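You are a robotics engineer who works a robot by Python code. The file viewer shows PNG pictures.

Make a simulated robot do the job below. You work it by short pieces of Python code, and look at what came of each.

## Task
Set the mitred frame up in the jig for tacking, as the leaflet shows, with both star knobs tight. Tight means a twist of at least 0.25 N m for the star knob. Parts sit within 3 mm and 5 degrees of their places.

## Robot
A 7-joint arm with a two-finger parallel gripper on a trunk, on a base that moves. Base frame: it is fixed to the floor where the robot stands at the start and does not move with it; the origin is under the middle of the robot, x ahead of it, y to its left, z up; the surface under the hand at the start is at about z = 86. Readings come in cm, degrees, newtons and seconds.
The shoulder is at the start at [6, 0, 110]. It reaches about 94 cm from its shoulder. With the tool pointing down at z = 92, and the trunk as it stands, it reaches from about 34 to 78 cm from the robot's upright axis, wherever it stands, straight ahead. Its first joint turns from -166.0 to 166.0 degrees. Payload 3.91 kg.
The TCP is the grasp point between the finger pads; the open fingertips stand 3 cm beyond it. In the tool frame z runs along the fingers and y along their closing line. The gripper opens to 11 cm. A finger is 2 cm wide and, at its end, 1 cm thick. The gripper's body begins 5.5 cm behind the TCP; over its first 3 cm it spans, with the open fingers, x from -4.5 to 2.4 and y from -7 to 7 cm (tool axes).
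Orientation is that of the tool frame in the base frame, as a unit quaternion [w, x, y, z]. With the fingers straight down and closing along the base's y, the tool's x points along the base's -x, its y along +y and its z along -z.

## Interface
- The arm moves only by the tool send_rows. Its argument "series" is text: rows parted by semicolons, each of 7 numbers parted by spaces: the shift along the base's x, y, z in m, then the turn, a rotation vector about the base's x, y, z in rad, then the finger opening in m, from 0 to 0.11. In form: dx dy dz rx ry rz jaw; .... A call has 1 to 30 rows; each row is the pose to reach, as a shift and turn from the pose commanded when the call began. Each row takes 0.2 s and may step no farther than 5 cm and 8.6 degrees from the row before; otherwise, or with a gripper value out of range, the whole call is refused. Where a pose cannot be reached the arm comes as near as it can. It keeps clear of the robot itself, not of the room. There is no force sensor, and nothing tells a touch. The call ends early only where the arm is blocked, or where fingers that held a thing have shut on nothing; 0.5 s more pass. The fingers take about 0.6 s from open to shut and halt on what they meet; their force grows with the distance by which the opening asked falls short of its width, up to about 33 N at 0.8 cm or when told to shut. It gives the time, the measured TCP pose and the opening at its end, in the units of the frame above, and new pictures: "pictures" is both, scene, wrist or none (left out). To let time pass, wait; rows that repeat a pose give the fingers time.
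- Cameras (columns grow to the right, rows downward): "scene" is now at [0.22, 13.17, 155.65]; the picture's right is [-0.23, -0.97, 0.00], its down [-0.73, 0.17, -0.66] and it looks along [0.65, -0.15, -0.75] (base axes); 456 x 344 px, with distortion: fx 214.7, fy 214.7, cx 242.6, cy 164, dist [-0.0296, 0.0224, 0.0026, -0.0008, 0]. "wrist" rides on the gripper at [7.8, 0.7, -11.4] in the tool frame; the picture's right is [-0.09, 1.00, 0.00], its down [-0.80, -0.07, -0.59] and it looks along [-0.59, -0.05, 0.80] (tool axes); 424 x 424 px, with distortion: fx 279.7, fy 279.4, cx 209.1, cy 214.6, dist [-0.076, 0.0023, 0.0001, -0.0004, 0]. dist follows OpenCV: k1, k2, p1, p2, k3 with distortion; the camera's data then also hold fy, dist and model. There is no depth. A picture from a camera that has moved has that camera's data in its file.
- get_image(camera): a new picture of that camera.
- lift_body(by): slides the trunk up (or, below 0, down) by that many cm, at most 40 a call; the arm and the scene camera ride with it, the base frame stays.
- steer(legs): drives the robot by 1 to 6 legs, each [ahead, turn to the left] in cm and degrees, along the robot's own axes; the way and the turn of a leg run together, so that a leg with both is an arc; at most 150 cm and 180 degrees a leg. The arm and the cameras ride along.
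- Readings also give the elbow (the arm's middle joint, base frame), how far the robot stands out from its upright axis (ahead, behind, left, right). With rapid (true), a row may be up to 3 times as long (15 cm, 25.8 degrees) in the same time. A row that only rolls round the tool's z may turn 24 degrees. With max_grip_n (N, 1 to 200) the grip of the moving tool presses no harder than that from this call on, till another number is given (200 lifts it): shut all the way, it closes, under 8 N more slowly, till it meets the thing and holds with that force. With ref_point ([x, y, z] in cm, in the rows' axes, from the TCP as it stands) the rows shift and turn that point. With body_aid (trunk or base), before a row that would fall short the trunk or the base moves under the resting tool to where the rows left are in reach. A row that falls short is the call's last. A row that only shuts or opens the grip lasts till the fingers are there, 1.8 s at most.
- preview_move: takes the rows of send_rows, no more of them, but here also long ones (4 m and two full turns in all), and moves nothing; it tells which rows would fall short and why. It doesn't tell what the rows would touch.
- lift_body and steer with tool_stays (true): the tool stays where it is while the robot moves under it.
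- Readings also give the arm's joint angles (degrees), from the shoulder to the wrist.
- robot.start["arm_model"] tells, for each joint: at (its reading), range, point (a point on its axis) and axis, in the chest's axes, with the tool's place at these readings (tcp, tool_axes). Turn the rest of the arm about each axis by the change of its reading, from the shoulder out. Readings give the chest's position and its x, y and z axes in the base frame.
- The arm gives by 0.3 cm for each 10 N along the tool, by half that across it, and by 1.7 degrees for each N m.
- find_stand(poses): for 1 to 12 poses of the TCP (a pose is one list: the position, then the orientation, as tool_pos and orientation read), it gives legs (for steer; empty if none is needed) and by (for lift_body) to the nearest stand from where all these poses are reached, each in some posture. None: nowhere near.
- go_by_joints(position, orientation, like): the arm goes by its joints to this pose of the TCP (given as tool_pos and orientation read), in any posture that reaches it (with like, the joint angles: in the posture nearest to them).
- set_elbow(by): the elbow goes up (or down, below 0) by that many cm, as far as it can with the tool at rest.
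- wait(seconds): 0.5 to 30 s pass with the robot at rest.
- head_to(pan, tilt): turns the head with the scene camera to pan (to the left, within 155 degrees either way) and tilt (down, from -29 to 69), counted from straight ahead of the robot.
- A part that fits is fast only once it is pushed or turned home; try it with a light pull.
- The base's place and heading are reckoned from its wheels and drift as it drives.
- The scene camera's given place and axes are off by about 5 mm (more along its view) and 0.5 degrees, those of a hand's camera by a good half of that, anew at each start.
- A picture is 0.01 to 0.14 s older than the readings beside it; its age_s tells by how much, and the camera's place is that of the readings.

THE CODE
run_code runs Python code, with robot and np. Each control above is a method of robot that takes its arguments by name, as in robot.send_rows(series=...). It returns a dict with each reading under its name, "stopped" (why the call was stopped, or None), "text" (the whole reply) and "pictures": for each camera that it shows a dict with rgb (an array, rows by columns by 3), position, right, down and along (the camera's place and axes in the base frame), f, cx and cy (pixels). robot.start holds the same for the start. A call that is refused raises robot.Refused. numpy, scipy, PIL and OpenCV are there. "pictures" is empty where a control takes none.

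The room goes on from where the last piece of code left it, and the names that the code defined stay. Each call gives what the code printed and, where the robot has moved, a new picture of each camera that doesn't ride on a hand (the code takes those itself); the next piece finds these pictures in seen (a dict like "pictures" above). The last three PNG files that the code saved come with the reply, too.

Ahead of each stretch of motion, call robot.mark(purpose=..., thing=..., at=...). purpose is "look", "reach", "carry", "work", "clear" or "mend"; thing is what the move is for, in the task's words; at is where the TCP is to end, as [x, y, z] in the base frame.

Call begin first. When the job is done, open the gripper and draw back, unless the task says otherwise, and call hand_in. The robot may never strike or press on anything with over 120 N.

Request:
begin()

```text
The code runs in /workdir/runs/start0.
time: 0.0
tool_pos: [39.21, -25.83, 117.79]
orientation: [0.0, 0.0, 1.0, 0.0]
width: 11.0
joint angles: [50.0, 6.7, 13.2, 104.4, -1.6, 69.1, -36.3]
elbow: [11.87, -5.76, 147.28]
trunk travel left (down, up): [-54.5, 6.5]
robot x, y, heading: [-0.18, 0.02, 0.2]
stands out: [44.7, 25.0, 25.8, 32.9]
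chest position: [0.04, -0.02, 110.11]
chest axes: [[1.0, 0.0, 0.0], [0.0, 1.0, 0.0], [0.0, 0.0, 1.0]]
head pan, tilt: [-13.1, 48.4]
at 0 s; pictures: scene
```

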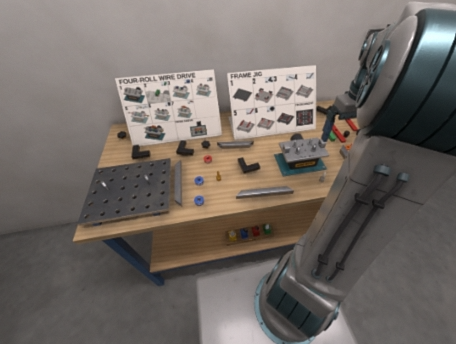

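```python
from PIL import Image
import cv2, json
s=robot.start
for k,v in s.items():
    if k not in('pictures','text'): print(k,v)
for k,p in s['pictures'].items():
    print(k,{a:b for a,b in p.items() if a!='rgb'})
def save(p,name,k=3,box=None):
    im=Image.fromarray(p['rgb'] if isinstance(p,dict) else p)
    if box: im=im.crop(box)
    im=im.resize((int(im.width*k),int(im.height*k)),Image.BICUBIC); im.save(name)
sc0=robot.get_image(camera='scene')['pictures']['scene']
w0=robot.get_image(camera='wrist')['pictures']['wrist']
print({a:b for a,b in w0.items() if a!='rgb'})
save(sc0,'a.png',5,(60,50,370,260)); save(w0,'b.png',2.5)
```

```text
stopped None
time 0.0
tool_pos [39.21, -25.83, 117.79]
orientation [0.0, 0.0, 1.0, 0.0]
width 11.0
joint angles [50.0, 6.7, 13.2, 104.4, -1.6, 69.1, -36.3]
elbow [11.87, -5.76, 147.28]
trunk travel left (down, up) [-54.5, 6.5]
robot x, y, heading [-0.18, 0.02, 0.2]
stands out [44.7, 25.0, 25.8, 32.9]
chest position [0.04, -0.02, 110.11]
chest axes [[1.0, 0.0, 0.0], [0.0, 1.0, 0.0], [0.0, 0.0, 1.0]]
head pan, tilt [-13.1, 48.4]
arm_model {'at': [49.96, 6.67, 13.21, 104.39, -1.63, 69.12, -36.26], 'range': [[-164.0, 164.0], [-84.0, 118.0], [-147.0, 147.0], [2.0, 147.0], [-164.0, 164.0], [-115.0, 115.0], [-172.0, 172.0]], 'point': [[6.0, 0.0, -15.99], [6.0, 0.0, 0.01], [6.85, -1.01, 11.33], [11.85, -5.62, 37.32], [21.31, -12.7, 36.86], [39.24, -25.85, 28.38], [39.24, -25.85, 21.38]], 'axis': [[0.0, 0.0, -1.0], [0.7656, 0.6433, 0.0], [0.0747, -0.089, 0.9932], [0.5994, 0.8, 0.0266], [0.7533, -0.5526, -0.3565], [0.5915, 0.8063, -0.0001], [-0.0001, 0.0, -1.0]], 'slides': [False, False, False, False, False, False, False], 'tcp': [39.24, -25.85, 7.88], 'tool_axes': [[-1.0, 0.0, 0.0001], [0.0, 1.0, 0.0], [-0.0001, 0.0, -1.0]]}
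scene {'position': array([  0.22,  13.17, 155.65]), 'right': array([-0.2266, -0.974 ,  0.    ]), 'down': array([-0.7286,  0.1695, -0.6636]), 'along': array([ 0.6463, -0.1503, -0.7481]), 'f': 214.7, 'cx': 242.6, 'cy': 164.0, 'fy': 214.7, 'dist': array([-0.0296,  0.0224,  0.0026, -0.0008,  0.    ]), 'model': 'radial', 'age_s': 0.026}
wrist {'position': array([ 31.38, -25.1 , 129.34]), 'right': array([ 8.760e-02,  9.961e-01, -3.000e-04]), 'down': array([ 0.801 , -0.0702,  0.5946]), 'along': array([ 0.5923, -0.0523, -0.804 ]), 'f': 279.7, 'cx': 209.1, 'cy': 214.6, 'fy': 279.4, 'dist': array([-0.076 ,  0.0023,  0.0001, -0.0004,  0.    ]), 'model': 'radial', 'age_s': 0.04}
{'position': array([ 31.38, -25.1 , 129.34]), 'right': array([ 8.760e-02,  9.961e-01, -3.000e-04]), 'down': array([ 0.801 , -0.0702,  0.5946]), 'along': array([ 0.5923, -0.0523, -0.804 ]), 'f': 279.7, 'cx': 209.1, 'cy': 214.6, 'fy': 279.4, 'dist': array([-0.076 ,  0.0023,  0.0001, -0.0004,  0.    ]), 'model': 'radial', 'age_s': 0.04}
at 0 s; pictures: a.png, b.png
```

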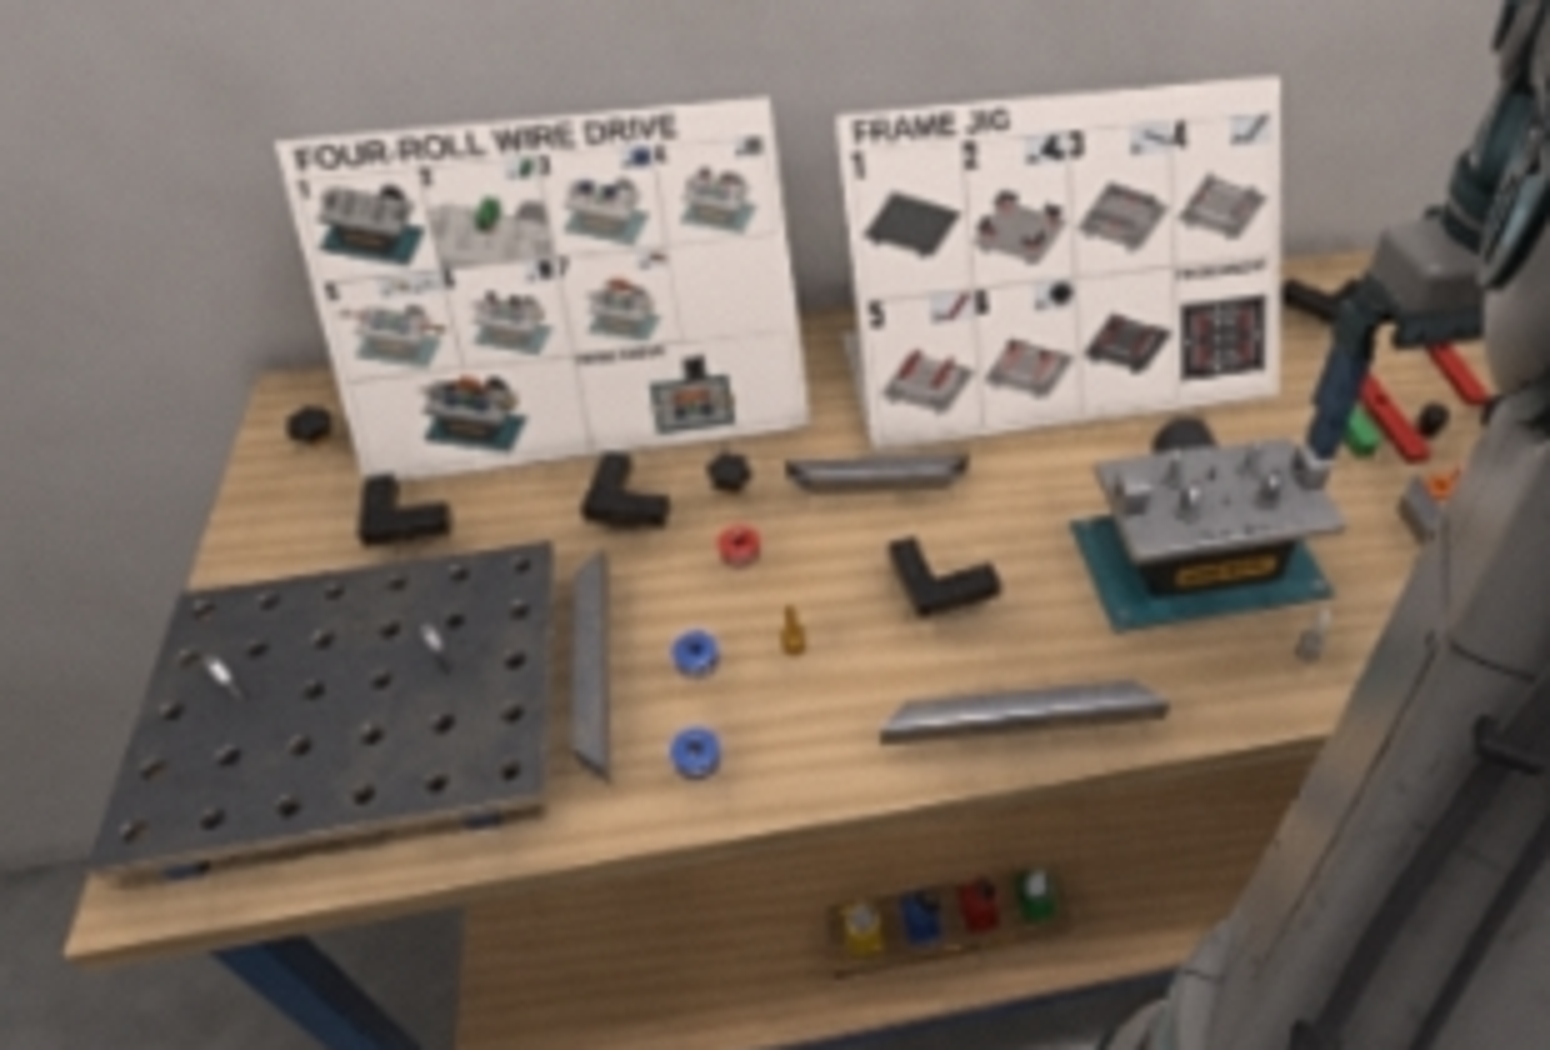

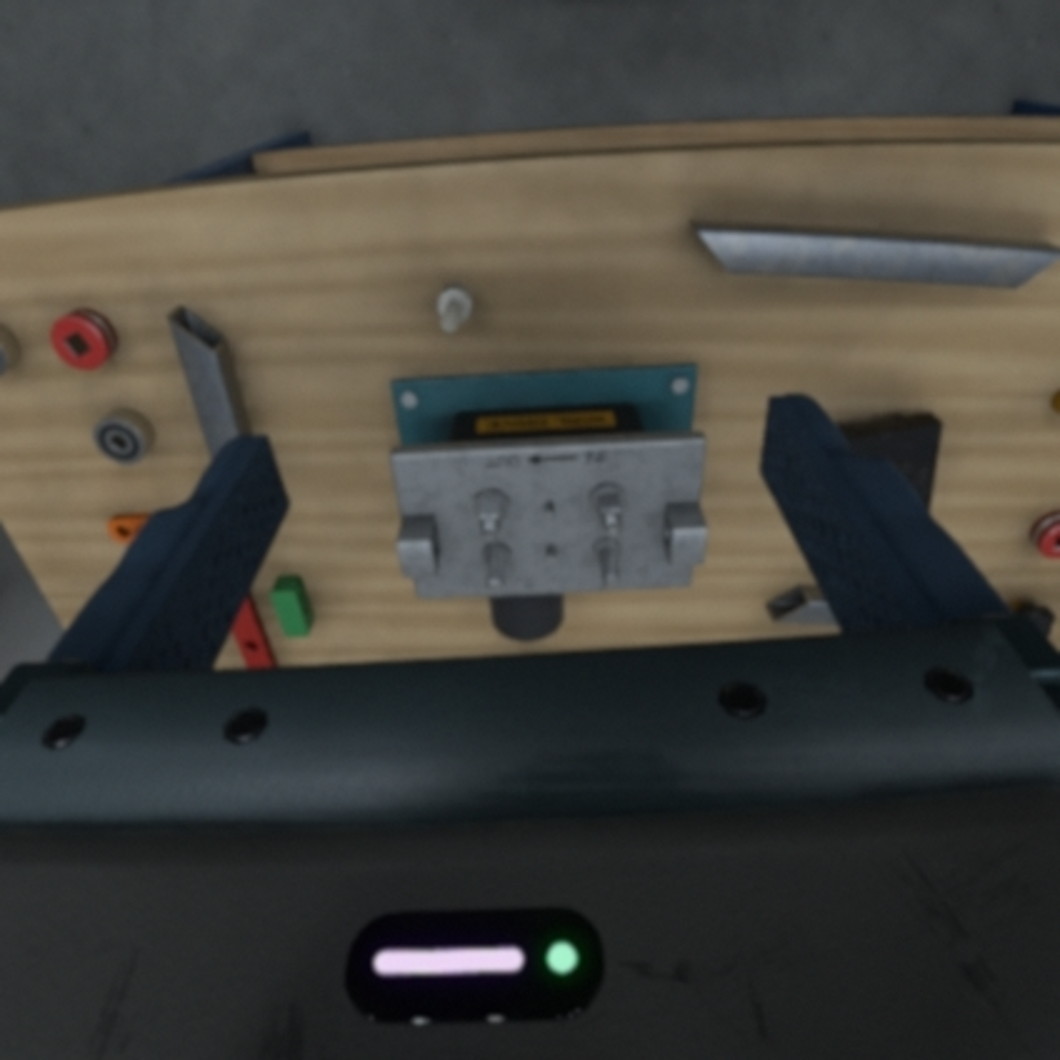

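```python
from scipy.spatial.transform import Rotation as Rot
np.set_printoptions(precision=2,suppress=True,linewidth=150)
def KD(p): return np.array([[p['f'],0,p['cx']],[0,p.get('fy',p['f']),p['cy']],[0,0,1]],float), np.array(p['dist'],float)
def RC(p):
    M=np.array([p['right'],p['down'],p['along']],float).T
    u,_,vt=np.linalg.svd(M); return u@vt
def ray(p,uv):
    K,D=KD(p); uv=np.array(uv,float).reshape(-1,1,2)
    n=cv2.undistortPointsIter(uv,K,D,None,None,(3,50,1e-9)).reshape(-1,2)
    d=np.c_[n,np.ones(len(n))]@RC(p).T
    return d/np.linalg.norm(d,axis=1)[:,None]
def onz(p,uv,z):
    d=ray(p,uv); o=np.array(p['position'],float)
    return (o+d*((z-o[2])/d[:,2])[:,None]).squeeze()
def proj(p,X):
    K,D=KD(p); X=np.array(X,float).reshape(-1,3)
    c=(X-np.array(p['position']))@RC(p)
    x=c[:,0]/c[:,2]; y=c[:,1]/c[:,2]; r2=x*x+y*y
    k1,k2,p1,p2,k3=D; f=1+k1*r2+k2*r2**2+k3*r2**3
    xd=x*f+2*p1*x*y+p2*(r2+2*x*x); yd=y*f+p1*(r2+2*y*y)+2*p2*x*y
    return np.c_[K[0,0]*xd+K[0,2],K[1,1]*yd+K[1,2]].squeeze()
def ortho(p,z,xr,yr,ppc=20,name=None,grid=5,gain=1):
    # up = +x , left = +y
    xs=np.arange(xr[1],xr[0],-1/ppc); ys=np.arange(yr[1],yr[0],-1/ppc)
    Y,X=np.meshgrid(ys,xs)
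    uv=proj(p,np.c_[X.ravel(),Y.ravel(),np.full(X.size,z)]).astype(np.float32).reshape(len(xs),len(ys),2)
    im=cv2.remap(p['rgb'],uv[...,0],uv[...,1],cv2.INTER_CUBIC)
    if gain!=1: im=(255*(im/255.)**(1/gain)).astype(np.uint8)
    im=np.ascontiguousarray(im)
    if grid:
        ov=im.copy()
        for x in np.arange(np.ceil(xr[0]/grid)*grid,xr[1],grid):
            r=int(round((xr[1]-x)*ppc)); cv2.line(ov,(0,r),(im.shape[1],r),(0,255,255),1); cv2.putText(im,'%g'%x,(2,r-2),0,0.45,(255,255,0),1);cv2.putText(ov,'%g'%x,(2,r-2),0,0.45,(255,255,0),1)
        for y in np.arange(np.ceil(yr[0]/grid)*grid,yr[1],grid):
            c=int(round((yr[1]-y)*ppc)); cv2.line(ov,(c,0),(c,im.shape[0]),(0,255,255),1); cv2.putText(im,'%g'%y,(c+2,12),0,0.45,(255,255,0),1); cv2.putText(ov,'%g'%y,(c+2,12),0,0.45,(255,255,0),1)
        im=cv2.addWeighted(im,0.75,ov,0.25,0)
    if name: Image.fromarray(im).save(name)
    return im
ortho(sc0,86,(20,90),(-75,60),11,'a.png')
save(sc0,'b.png',12,(222,60,322,145))
ortho(w0,86,(20,80),(-75,20),14,'c.png')
a=robot.get_image(camera='scene')['pictures']['scene']['rgb'].astype(float); print(np.std(a-sc0['rgb']))
```

```text
1.3343762070670837
at 0 s; pictures: a.png, b.png, c.png
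```

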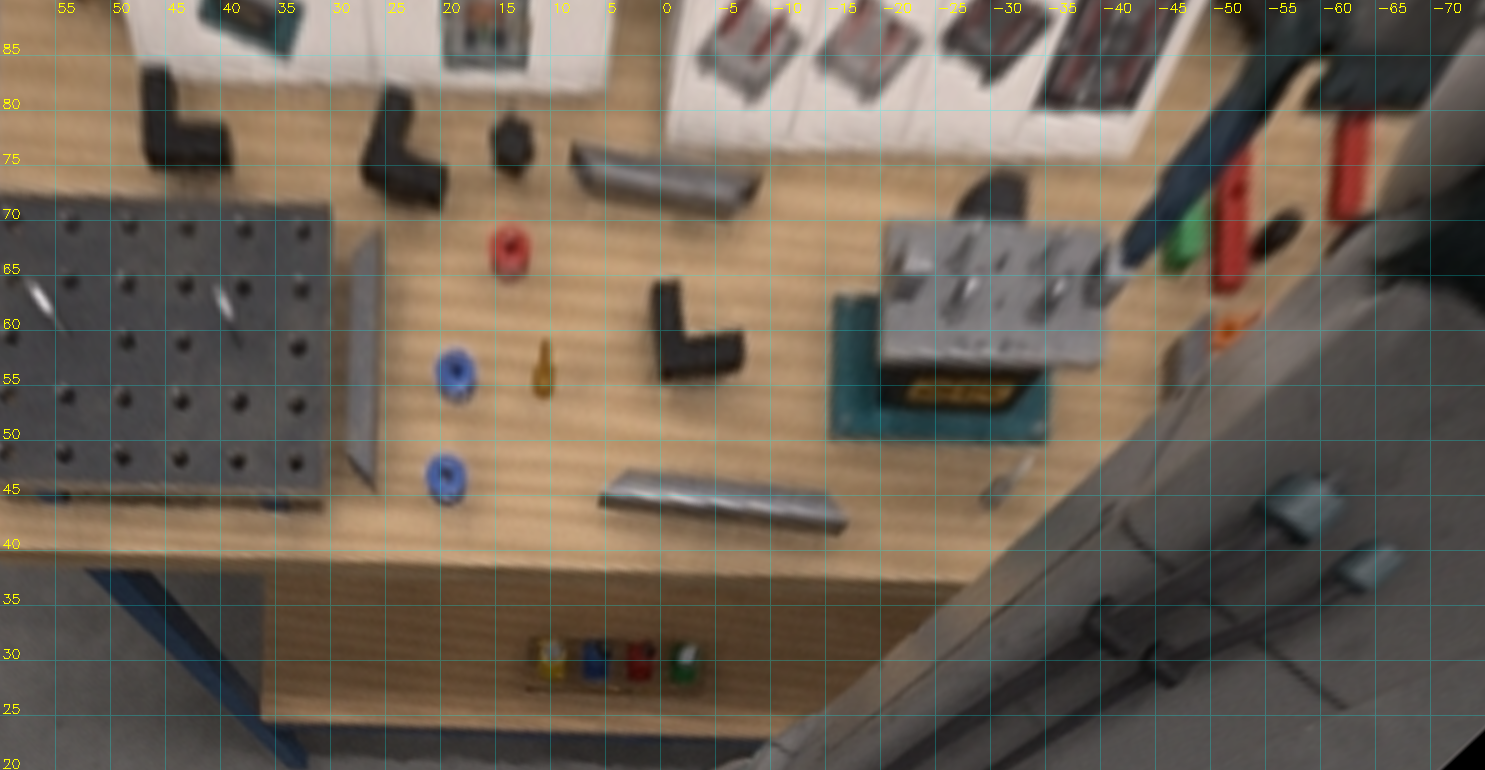

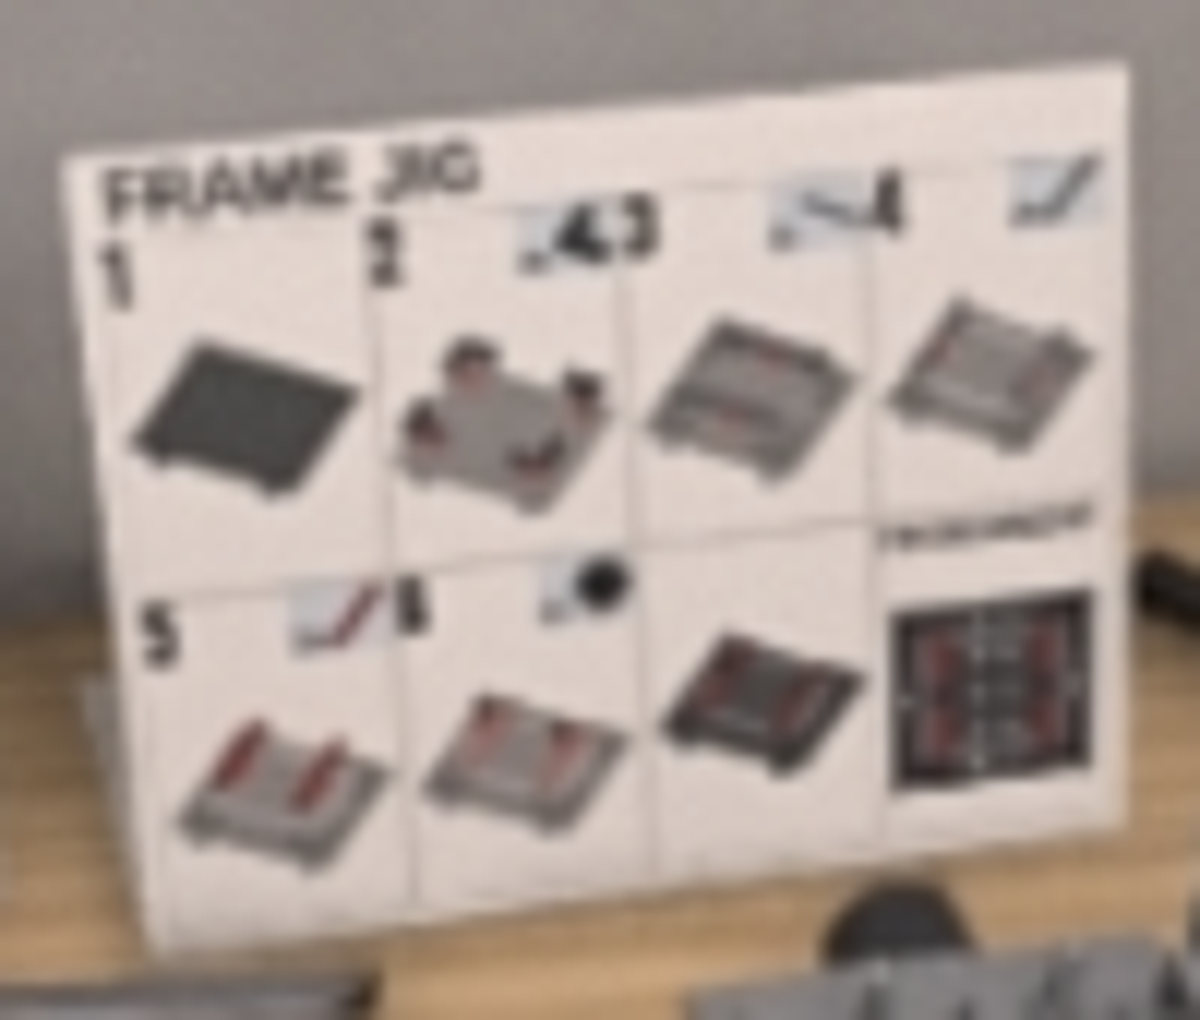

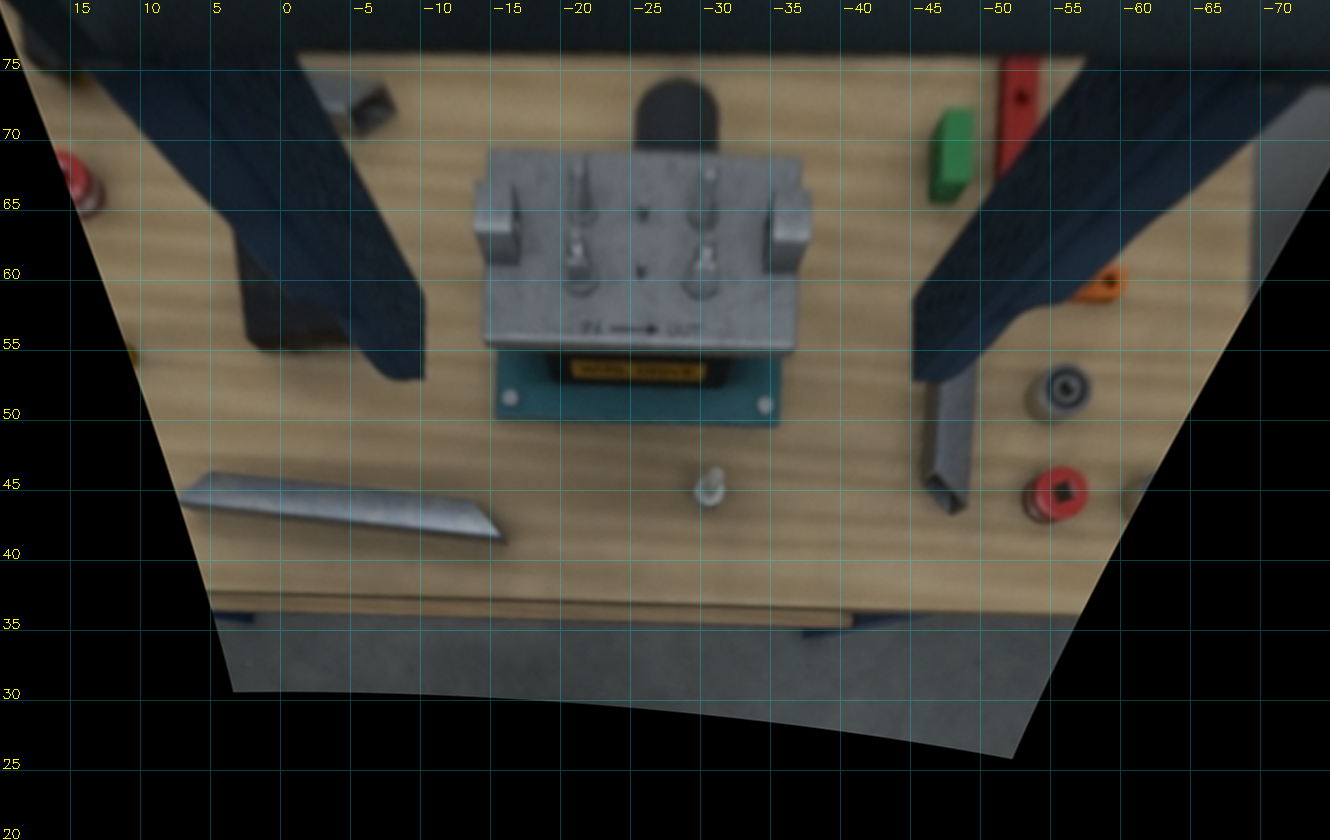

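```python
o=sc0['position']
BL=onz(sc0,(234.3,139.3),86);BR=onz(sc0,(315.5,128.7),86);print(BL,BR)
u=(BR-BL)/np.linalg.norm(BR-BL)
for uv,B in(((227,72.6),BL),((315.8,64.7),BR)):
    d=ray(sc0,uv)[0]; t=((B-o)@u)/(d@u); print(o+t*d)
for n,uv,z in(('knobL',(121.5,134.5),88),('knobR',(205.6,143.6),88),('stop4 end',(318,108),88),('table back L',(112,124),86),('table back R',(325,101),86),('front L',(73,240),86)):
    print(n,onz(sc0,uv,z))
AM=s['arm_model']
def fk_chest(q):
    R=np.eye(3); t=np.zeros(3); pts=[]
    for i in range(7):
        a=np.array(AM['axis'][i]); a=a/np.linalg.norm(a); p=np.array(AM['point'][i])
        pts.append(R@p+t)
        Ri=Rot.from_rotvec(a*np.radians(q[i]-AM['at'][i])).as_matrix()
        t=t+R@(p-Ri@p); R=R@Ri
    return R@np.array(AM['tcp'])+t, R@np.array(AM['tool_axes']).T, np.array(pts)
print(fk_chest([0]*7))
R0=Rot.from_quat([0,1,0,0])
def ori(yaw=0,pitch=0,roll=0):
    # pitch>0: fingers lean away from the camera side (ahead at yaw 0)
    return Rot.from_euler('z',yaw,degrees=True)*Rot.from_euler('y',-pitch,degrees=True)*Rot.from_euler('x',roll,degrees=True)*R0
def q2R(q): return Rot.from_quat([q[1],q[2],q[3],q[0]])
def R2q(R):
    q=R.as_quat(); return [float(q[3]),float(q[0]),float(q[1]),float(q[2])]
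print(ori(0,35).as_matrix())
print(s['text'])
```

```text
[76.86 -0.54 86.  ] [ 75.49 -42.6   86.  ]
[ 91.21  -1.   112.44]
[ 90.69 -43.09 112.14]
knobL [90.66 52.3  88.  ]
knobR [74.78 13.32 88.  ]
stop4 end [ 89.62 -50.47  88.  ]
table back L [103.45  59.57  86.  ]
table back R [ 98.06 -59.78  86.  ]
front L [40.47 61.59 86.  ]
(array([ 6.  , -0.01, 93.51]), array([[ 1.,  0.,  0.],
       [-0.,  1., -0.],
       [-0.,  0.,  1.]]), array([[  6.  ,   0.  , -15.99],
       [  6.  ,   0.  ,   0.01],
       [  6.  ,   0.  ,  11.41],
       [  9.78,  -0.  ,  38.  ],
       [  6.  ,  -0.01,  49.21],
       [  6.  ,  -0.01,  73.01],
       [  6.  ,  -0.01,  80.01]]))
[[-0.82  0.    0.57]
 [ 0.    1.    0.  ]
 [-0.57  0.   -0.82]]
time: 0.0
tool_pos: [39.21, -25.83, 117.79]
orientation: [0.0, 0.0, 1.0, 0.0]
width: 11.0
joint angles: [50.0, 6.7, 13.2, 104.4, -1.6, 69.1, -36.3]
elbow: [11.87, -5.76, 147.28]
trunk travel left (down, up): [-54.5, 6.5]
robot x, y, heading: [-0.18, 0.02, 0.2]
stands out: [44.7, 25.0, 25.8, 32.9]
chest position: [0.04, -0.02, 110.11]
chest axes: [[1.0, 0.0, 0.0], [0.0, 1.0, 0.0], [0.0, 0.0, 1.0]]
head pan, tilt: [-13.1, 48.4]
at 0 s; pictures: none, as the robot has not moved
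```

```python
class St: pass
S=St(); S.P=np.array(s['tool_pos'],float); S.R=q2R(s['orientation']); S.jaw=11.0; S.last=s
def sync(r):
    S.P=np.array(r['tool_pos'],float); S.R=q2R(r['orientation']); S.last=r
def ypr(R):
    e=(R*R0.inv()).as_euler('ZYX',degrees=True); return np.array([e[0],-e[1],e[2]])
def show(r):
    print('t',r['time'],'stopped',r['stopped'],'| pos',r['tool_pos'],'cmd',S.P,'ypr',ypr(q2R(r['orientation'])),'w',r['width'],'| q',r['joint angles'],'base',r['robot x, y, heading'],'chest z',r['chest position'][2])
def series(poses):
    out=[]
    for P,R,j in poses:
        d=(np.array(P)-S.P)/100; rv=(R*S.R.inv()).as_rotvec()
        out.append(' '.join('%.5f'%v for v in list(d)+list(rv)+[j/100]))
    return '; '.join(out)
def send(poses,pictures='wrist',quiet=False,**kw):
    r=None
    for i in range(0,len(poses),30):
        ch=poses[i:i+30]
        a=dict(kw)
        if pictures and i+30>=len(poses): a['pictures']=pictures
        r=robot.send_rows(series=series(ch),**a)
        S.P=np.array(ch[-1][0],float); S.R=ch[-1][1]; S.jaw=ch[-1][2]; S.last=r
        if r['stopped']:
            print(r['text']); sync(r); break
    if not quiet: show(r)
    return r
def path(wps,v=4.5,w=8.0,rad=5.0,acc=2.0):
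    # wps: list of (P,R or None,jaw or None); rounded corners, eased ends
    Ps=[S.P];Rs=[S.R];Js=[S.jaw]
    for wp in wps:
        wp=list(wp)+[None]*(3-len(wp))
        Ps.append(np.array(wp[0],float)); Rs.append(wp[1] if wp[1] is not None else Rs[-1]); Js.append(wp[2] if wp[2] is not None else Js[-1])
    n=len(Ps)-1
    L=[max(np.linalg.norm(Ps[i+1]-Ps[i])/v,np.degrees((Rs[i+1]*Rs[i].inv()).magnitude())/w,1e-3) for i in range(n)]
    C=np.r_[0,np.cumsum(L)]
    def lin(t):
        i=int(min(max(np.searchsorted(C,t,'right')-1,0),n-1)); f=(t-C[i])/L[i]
        return Ps[i]+f*(Ps[i+1]-Ps[i]), Rot.from_rotvec(f*(Rs[i+1]*Rs[i].inv()).as_rotvec())*Rs[i], Js[i]+f*(Js[i+1]-Js[i])
    def mix(a,b,f): return a[0]+f*(b[0]-a[0]), Rot.from_rotvec(f*(b[1]*a[1].inv()).as_rotvec())*a[1], a[2]+f*(b[2]-a[2])
    def at(t):
        for i in range(1,n):
            h=min(rad/v,L[i-1]/2,L[i]/2)
            if abs(t-C[i])<h:
                f=(t-C[i]+h)/(2*h); a,b,c=lin(C[i]-h),(Ps[i],Rs[i],Js[i]),lin(C[i]+h)
                return mix(mix(a,b,f),mix(b,c,f),f)
        return lin(t)
    T=C[-1]; N=max(2,int(np.ceil(T)))
    while True:
        k=np.arange(N)+0.5; sp=np.minimum(1,np.minimum(k,N-k)/acc+0.15); st=sp/sp.sum()*T
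        if st.max()<=1.0 and (st[0]<=0.5): break
        N+=1
    out=[at(min(t,T)) for t in np.cumsum(st)]; out[-1]=(Ps[-1],Rs[-1],Js[-1])
    return [(a,b,float(np.clip(c,0,11))) for a,b,c in out]
def go(wps,v=4.5,w=8.0,rad=5.0,**kw): return send(path(wps,v,w,rad),**kw)
def prev(wps,**k):
    p=path(wps,**k); 
    if len(p)>30: p=p[::-1][::int(np.ceil(len(p)/30))][::-1]
    r=robot.preview_move(series=series(p)); print(len(p),r['text']); return r
CAM=np.array([7.83,0.73,-11.55])
Rl=ori(0,40); Pl=np.array([58,-21.3,113.5])-Rl.apply(CAM); print(Pl)
prev([(Pl,Rl)])
robot.mark(purpose='look',thing='leaflet',at=Pl.tolist())
r=go([(Pl,Rl)]); L1=r['pictures']['wrist']
save(L1['rgb'][::-1,::-1],'a.png',3.5,(0,140,424,424))
```

```text
[ 71.42 -22.03 109.69]
9 every row is in reach
t 2.4 stopped None | pos [71.33, -22.06, 109.7] cmd [ 71.42 -22.03 109.69] ypr [ 0.09 39.88  0.09] w 11.0 | q [36.3, 35.4, 20.1, 85.3, 8.6, 24.0, -30.4] base [-0.18, 0.02, 0.2] chest z 110.11
at 2 s; pictures: scene, a.png
```

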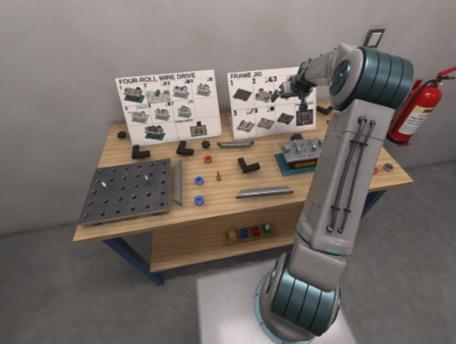

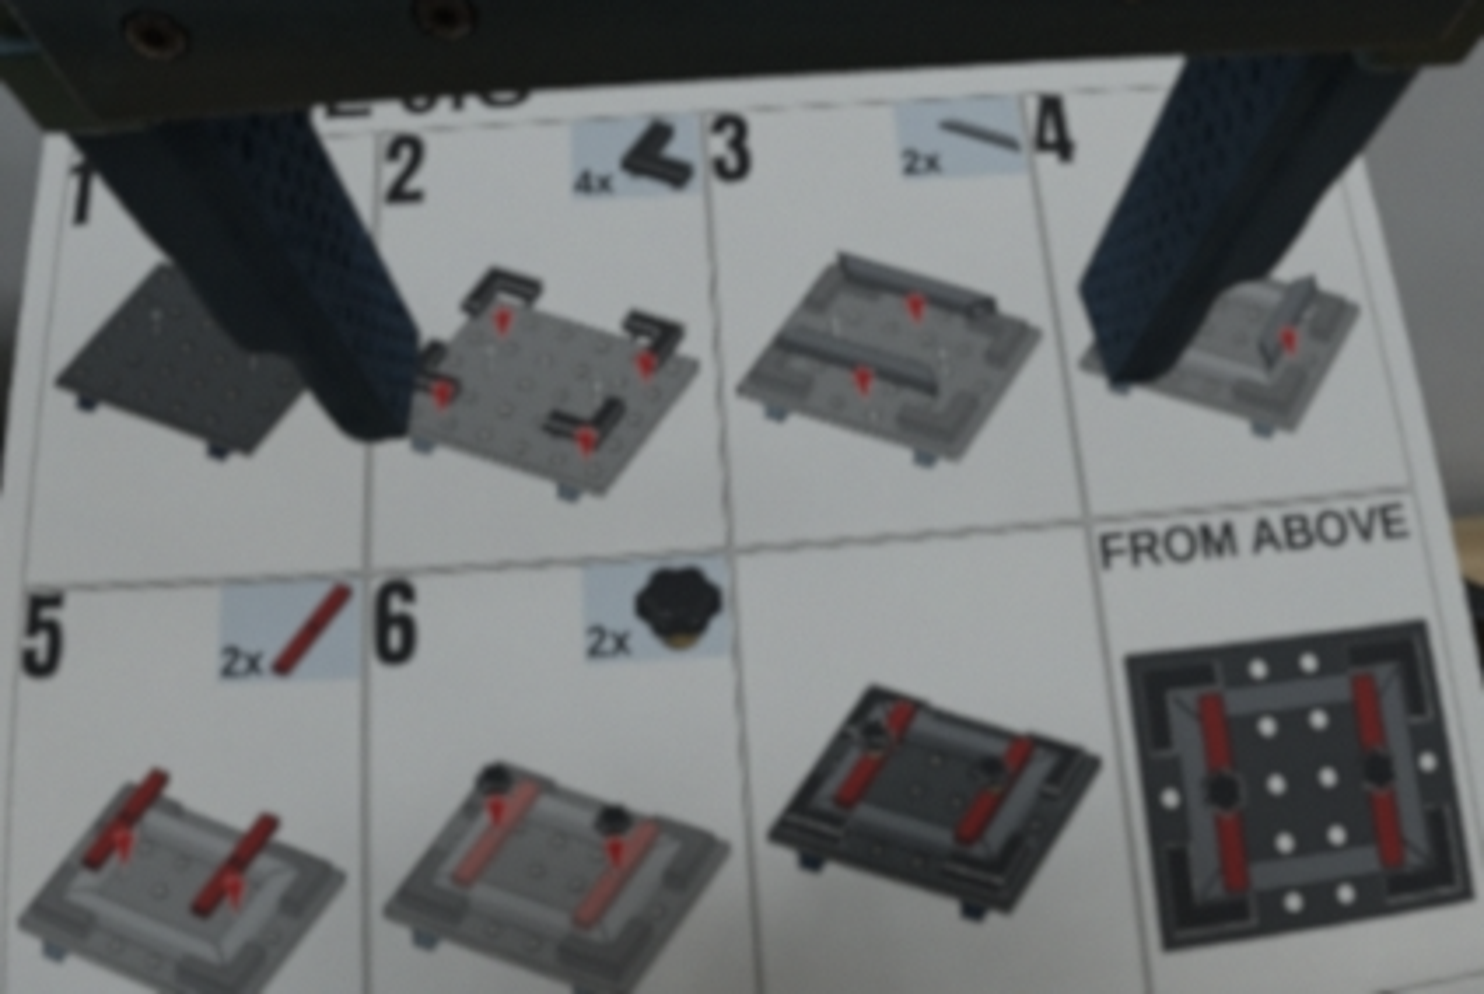

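```python
def avg(cam='wrist',n=6):
    ps=[robot.get_image(camera=cam)['pictures'][cam] for _ in range(n)]
    p=dict(ps[-1]); p['f32']=np.mean([q['rgb'].astype(np.float32) for q in ps],0); p['rgb']=np.round(p['f32']).astype(np.uint8); return p
L1=avg(); sc1=avg('scene')
def plane(p,O,U,V,ur,vr,ppc,name,gain=1.5,sharp=1.0):
    us=np.arange(ur[0],ur[1],1/ppc); vs=np.arange(vr[1],vr[0],-1/ppc)
    A,B=np.meshgrid(us,vs); X=O+A.reshape(-1,1)*U+B.reshape(-1,1)*V
    uv=proj(p,X).astype(np.float32).reshape(len(vs),len(us),2)
    src=p.get('f32',p['rgb']).astype(np.float32); src=src+sharp*(src-cv2.GaussianBlur(src,(0,0),1.2))
    im=cv2.remap(src,uv[...,0],uv[...,1],cv2.INTER_CUBIC)
    im=(255*np.clip(im/200,0,1)**(1/gain)).astype(np.uint8); Image.fromarray(im).save(name)
V=np.array([91.21,-1,112.44])-BL; V-=u*(V@u); V/=np.linalg.norm(V)
plane(L1,BL,u,V,(20,43),(0,14),65,'a.png')
plane(L1,BL,u,V,(10,33),(13,28),65,'b.png')
plane(L1,BL,u,V,(0,23),(0,15),65,'c.png')
```

```text
at 2 s; pictures: a.png, b.png, c.png
```

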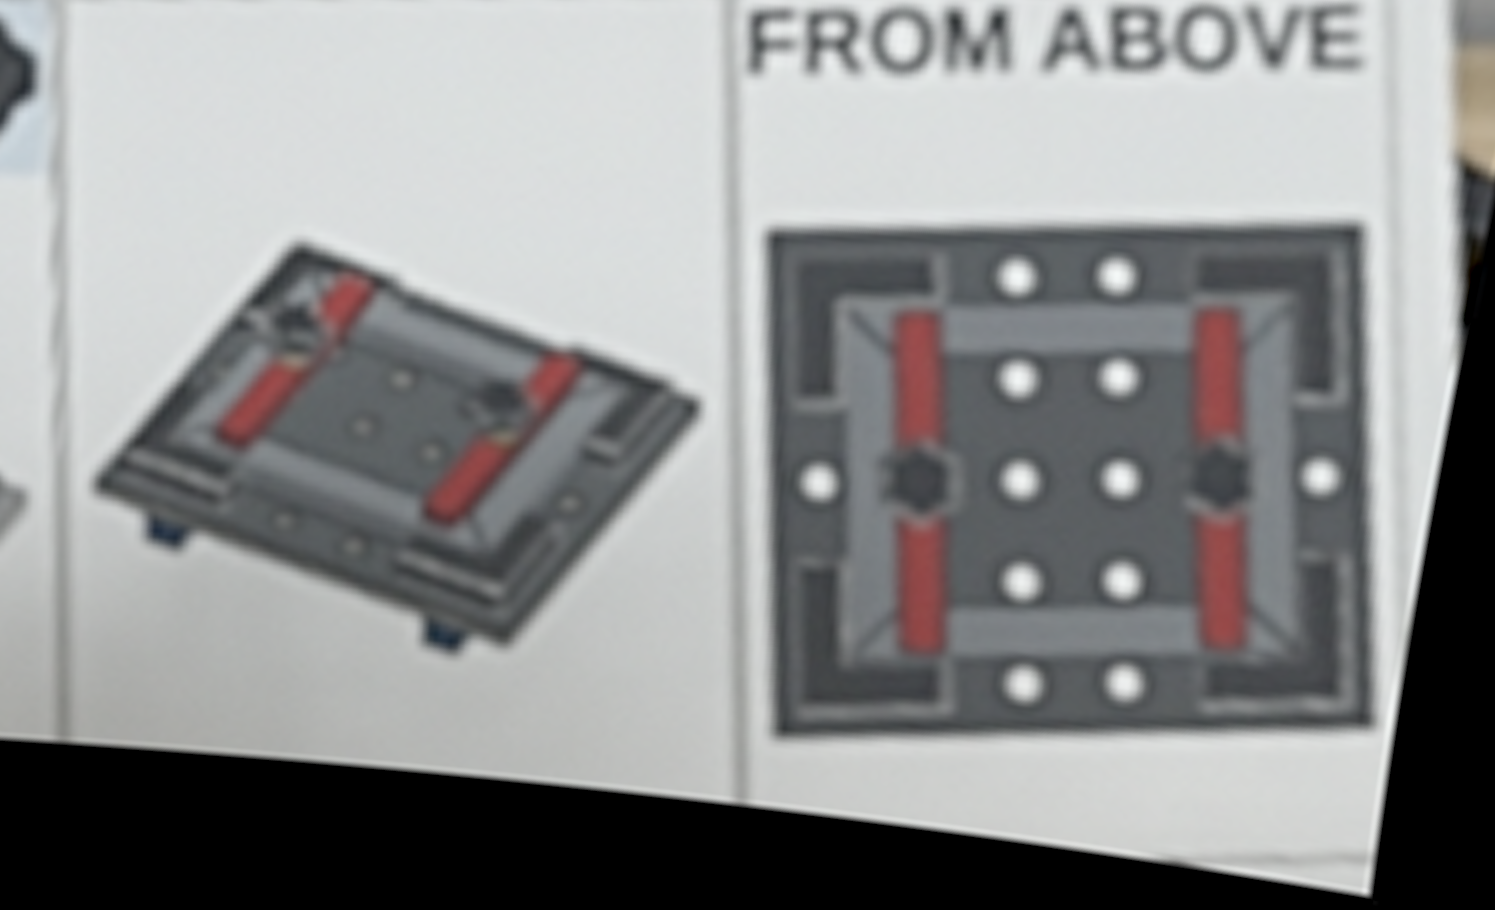

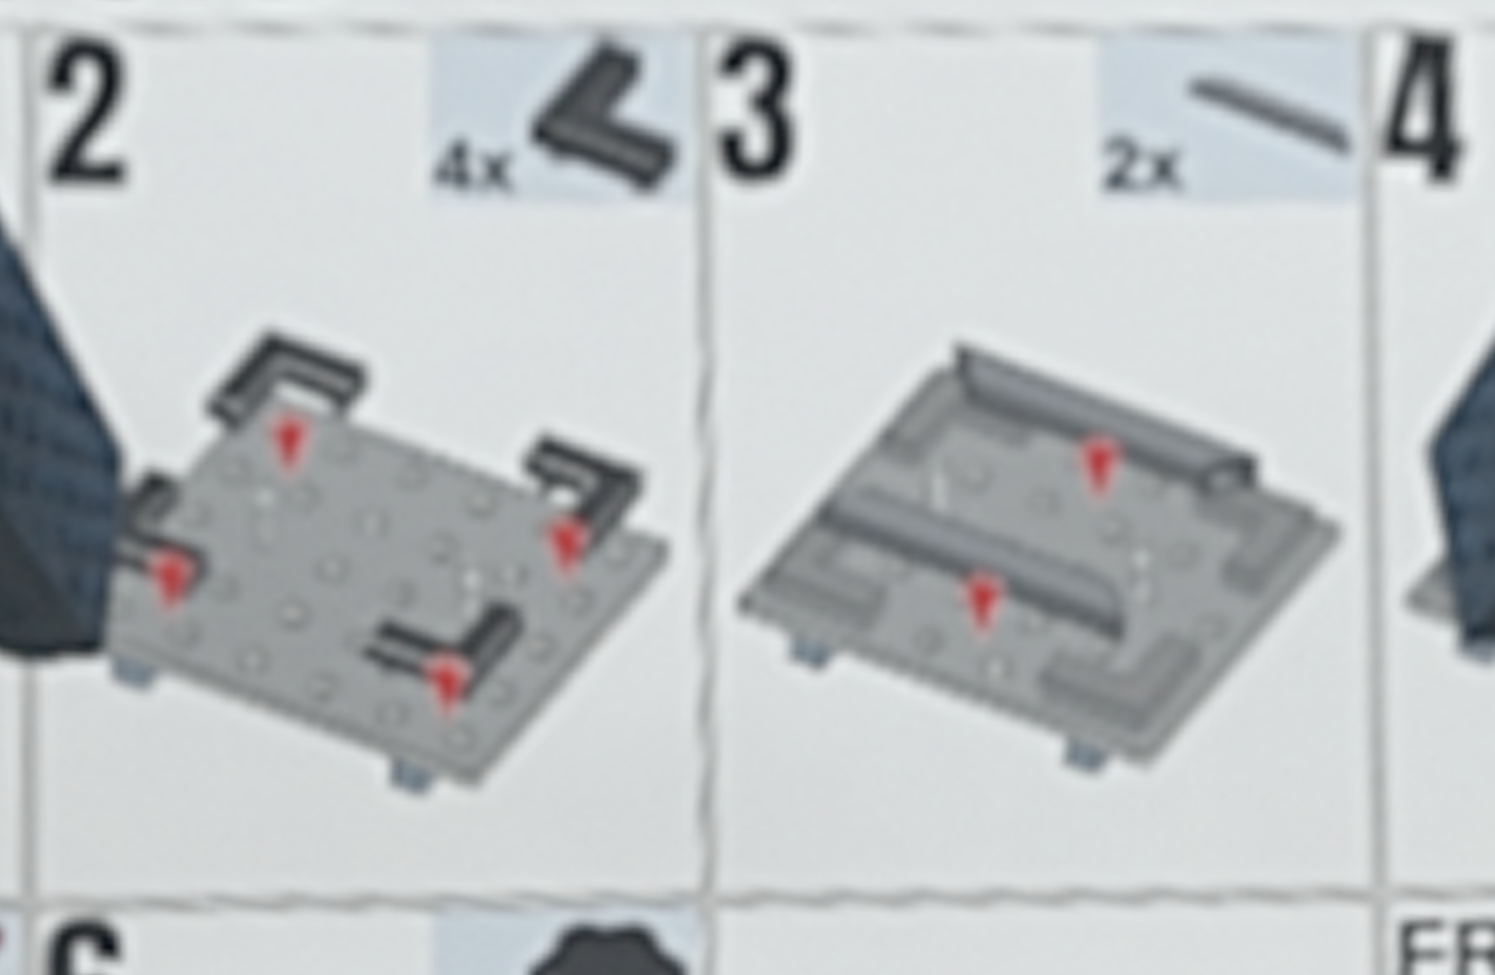

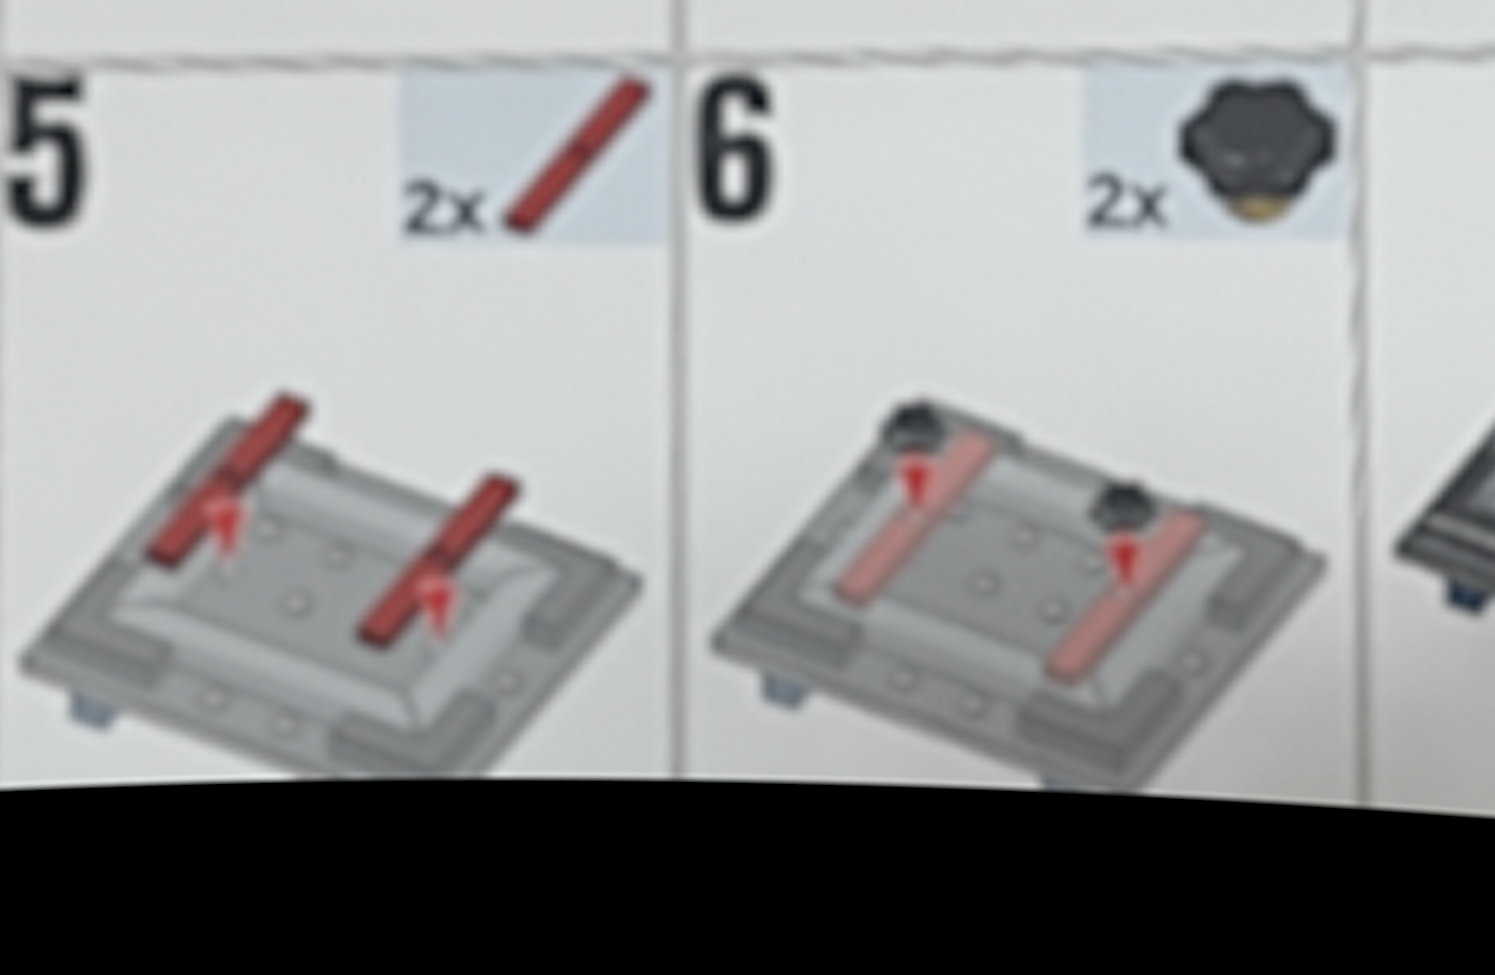

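```python
print(r['text'])
for z in (20,25,30,35,40,45): print(z,onz(sc1,[(197,275),(200,343),(270,260),(355,343),(338,303)],z).tolist())
save(sc1,'a.png',3.3)
save(sc0,'b.png',14,(295,85,375,175))
save(sc1,'c.png',14,(295,85,375,175))
for ps in ([[87,-52,90]+R2q(ori())],[[90.7,52.3,90]+R2q(ori())]):
    print(robot.find_stand(poses=ps)['text'])
```

```text
time: 2.4
tool_pos: [71.33, -22.06, 109.7]
orientation: [0.341, -0.001, 0.94, 0.001]
width: 11.0
joint angles: [36.3, 35.4, 20.1, 85.3, 8.6, 24.0, -30.4]
elbow: [26.79, -13.54, 138.87]
joints allow a turn about the tool's z of: [240.0, -190.0]
trunk travel left (down, up): [-54.5, 6.5]
robot x, y, heading: [-0.18, 0.02, 0.2]
stands out: [74.1, 25.0, 25.8, 29.0]
chest position: [0.03, -0.01, 110.11]
chest axes: [[1.0, 0.0, 0.0001], [0.0, 1.0, -0.0001], [-0.0001, 0.0001, 1.0]]
head pan, tilt: [-13.1, 48.4]
20 [[39.58500229286189, 31.17139991634065, 20.0], [8.778120810932748, 32.42495300340773, 20.0], [37.9537350381834, -12.695991936710708, 20.0], [-8.233393818225139, -41.18941387375715, 20.0], [8.36887459404593, -41.62679133000246, 20.0]]
25 [[38.13328823857284, 30.508244740655407, 25.0], [8.461935008834232, 31.71559240615717, 25.0], [36.56214878539374, -11.742214128501683, 25.0], [-7.92254259012985, -39.18538092595924, 25.0], [8.06777342950314, -39.60663683940155, 25.0]]
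30 [[36.68157418428379, 29.845089564970163, 30.0], [8.145749206735715, 31.00623180890661, 30.0], [35.17056253260409, -10.788436320292668, 30.0], [-7.611691362034563, -37.181347978161334, 30.0], [7.7666722649603495, -37.58648234880066, 30.0]]
35 [[35.22986012999474, 29.18193438928492, 35.0], [7.8295634046372005, 30.296871211656047, 35.0], [33.77897627981443, -9.834658512083646, 35.0], [-7.3008401339392766, -35.17731503036343, 35.0], [7.465571100417558, -35.56632785819975, 35.000000000000014]]
40 [[33.77814607570569, 28.518779213599675, 40.0], [7.513377602538684, 29.587510614405485, 40.0], [32.38739002702477, -8.880880703874627, 40.0], [-6.9899889058439895, -33.17328208256553, 40.0], [7.1644699358747665, -33.546173367598854, 40.0]]
45 [[32.32643202141664, 27.85562403791443, 45.0], [7.197191800440168, 28.878150017154926, 45.0], [30.99580377423511, -7.927102895665605, 45.0], [-6.679137677748702, -31.169249134767618, 45.0], [6.863368771331975, -31.526018876997952, 45.0]]
legs: [[0.0, -65.2], [107.38, 0.0], [0.0, 65.2]]
by: 0.0
legs: [[0.0, 63.4], [100.62, 0.0], [0.0, -63.4]]
by: 0.0
at 2 s; pictures: scene, a.png, b.png, c.png
```

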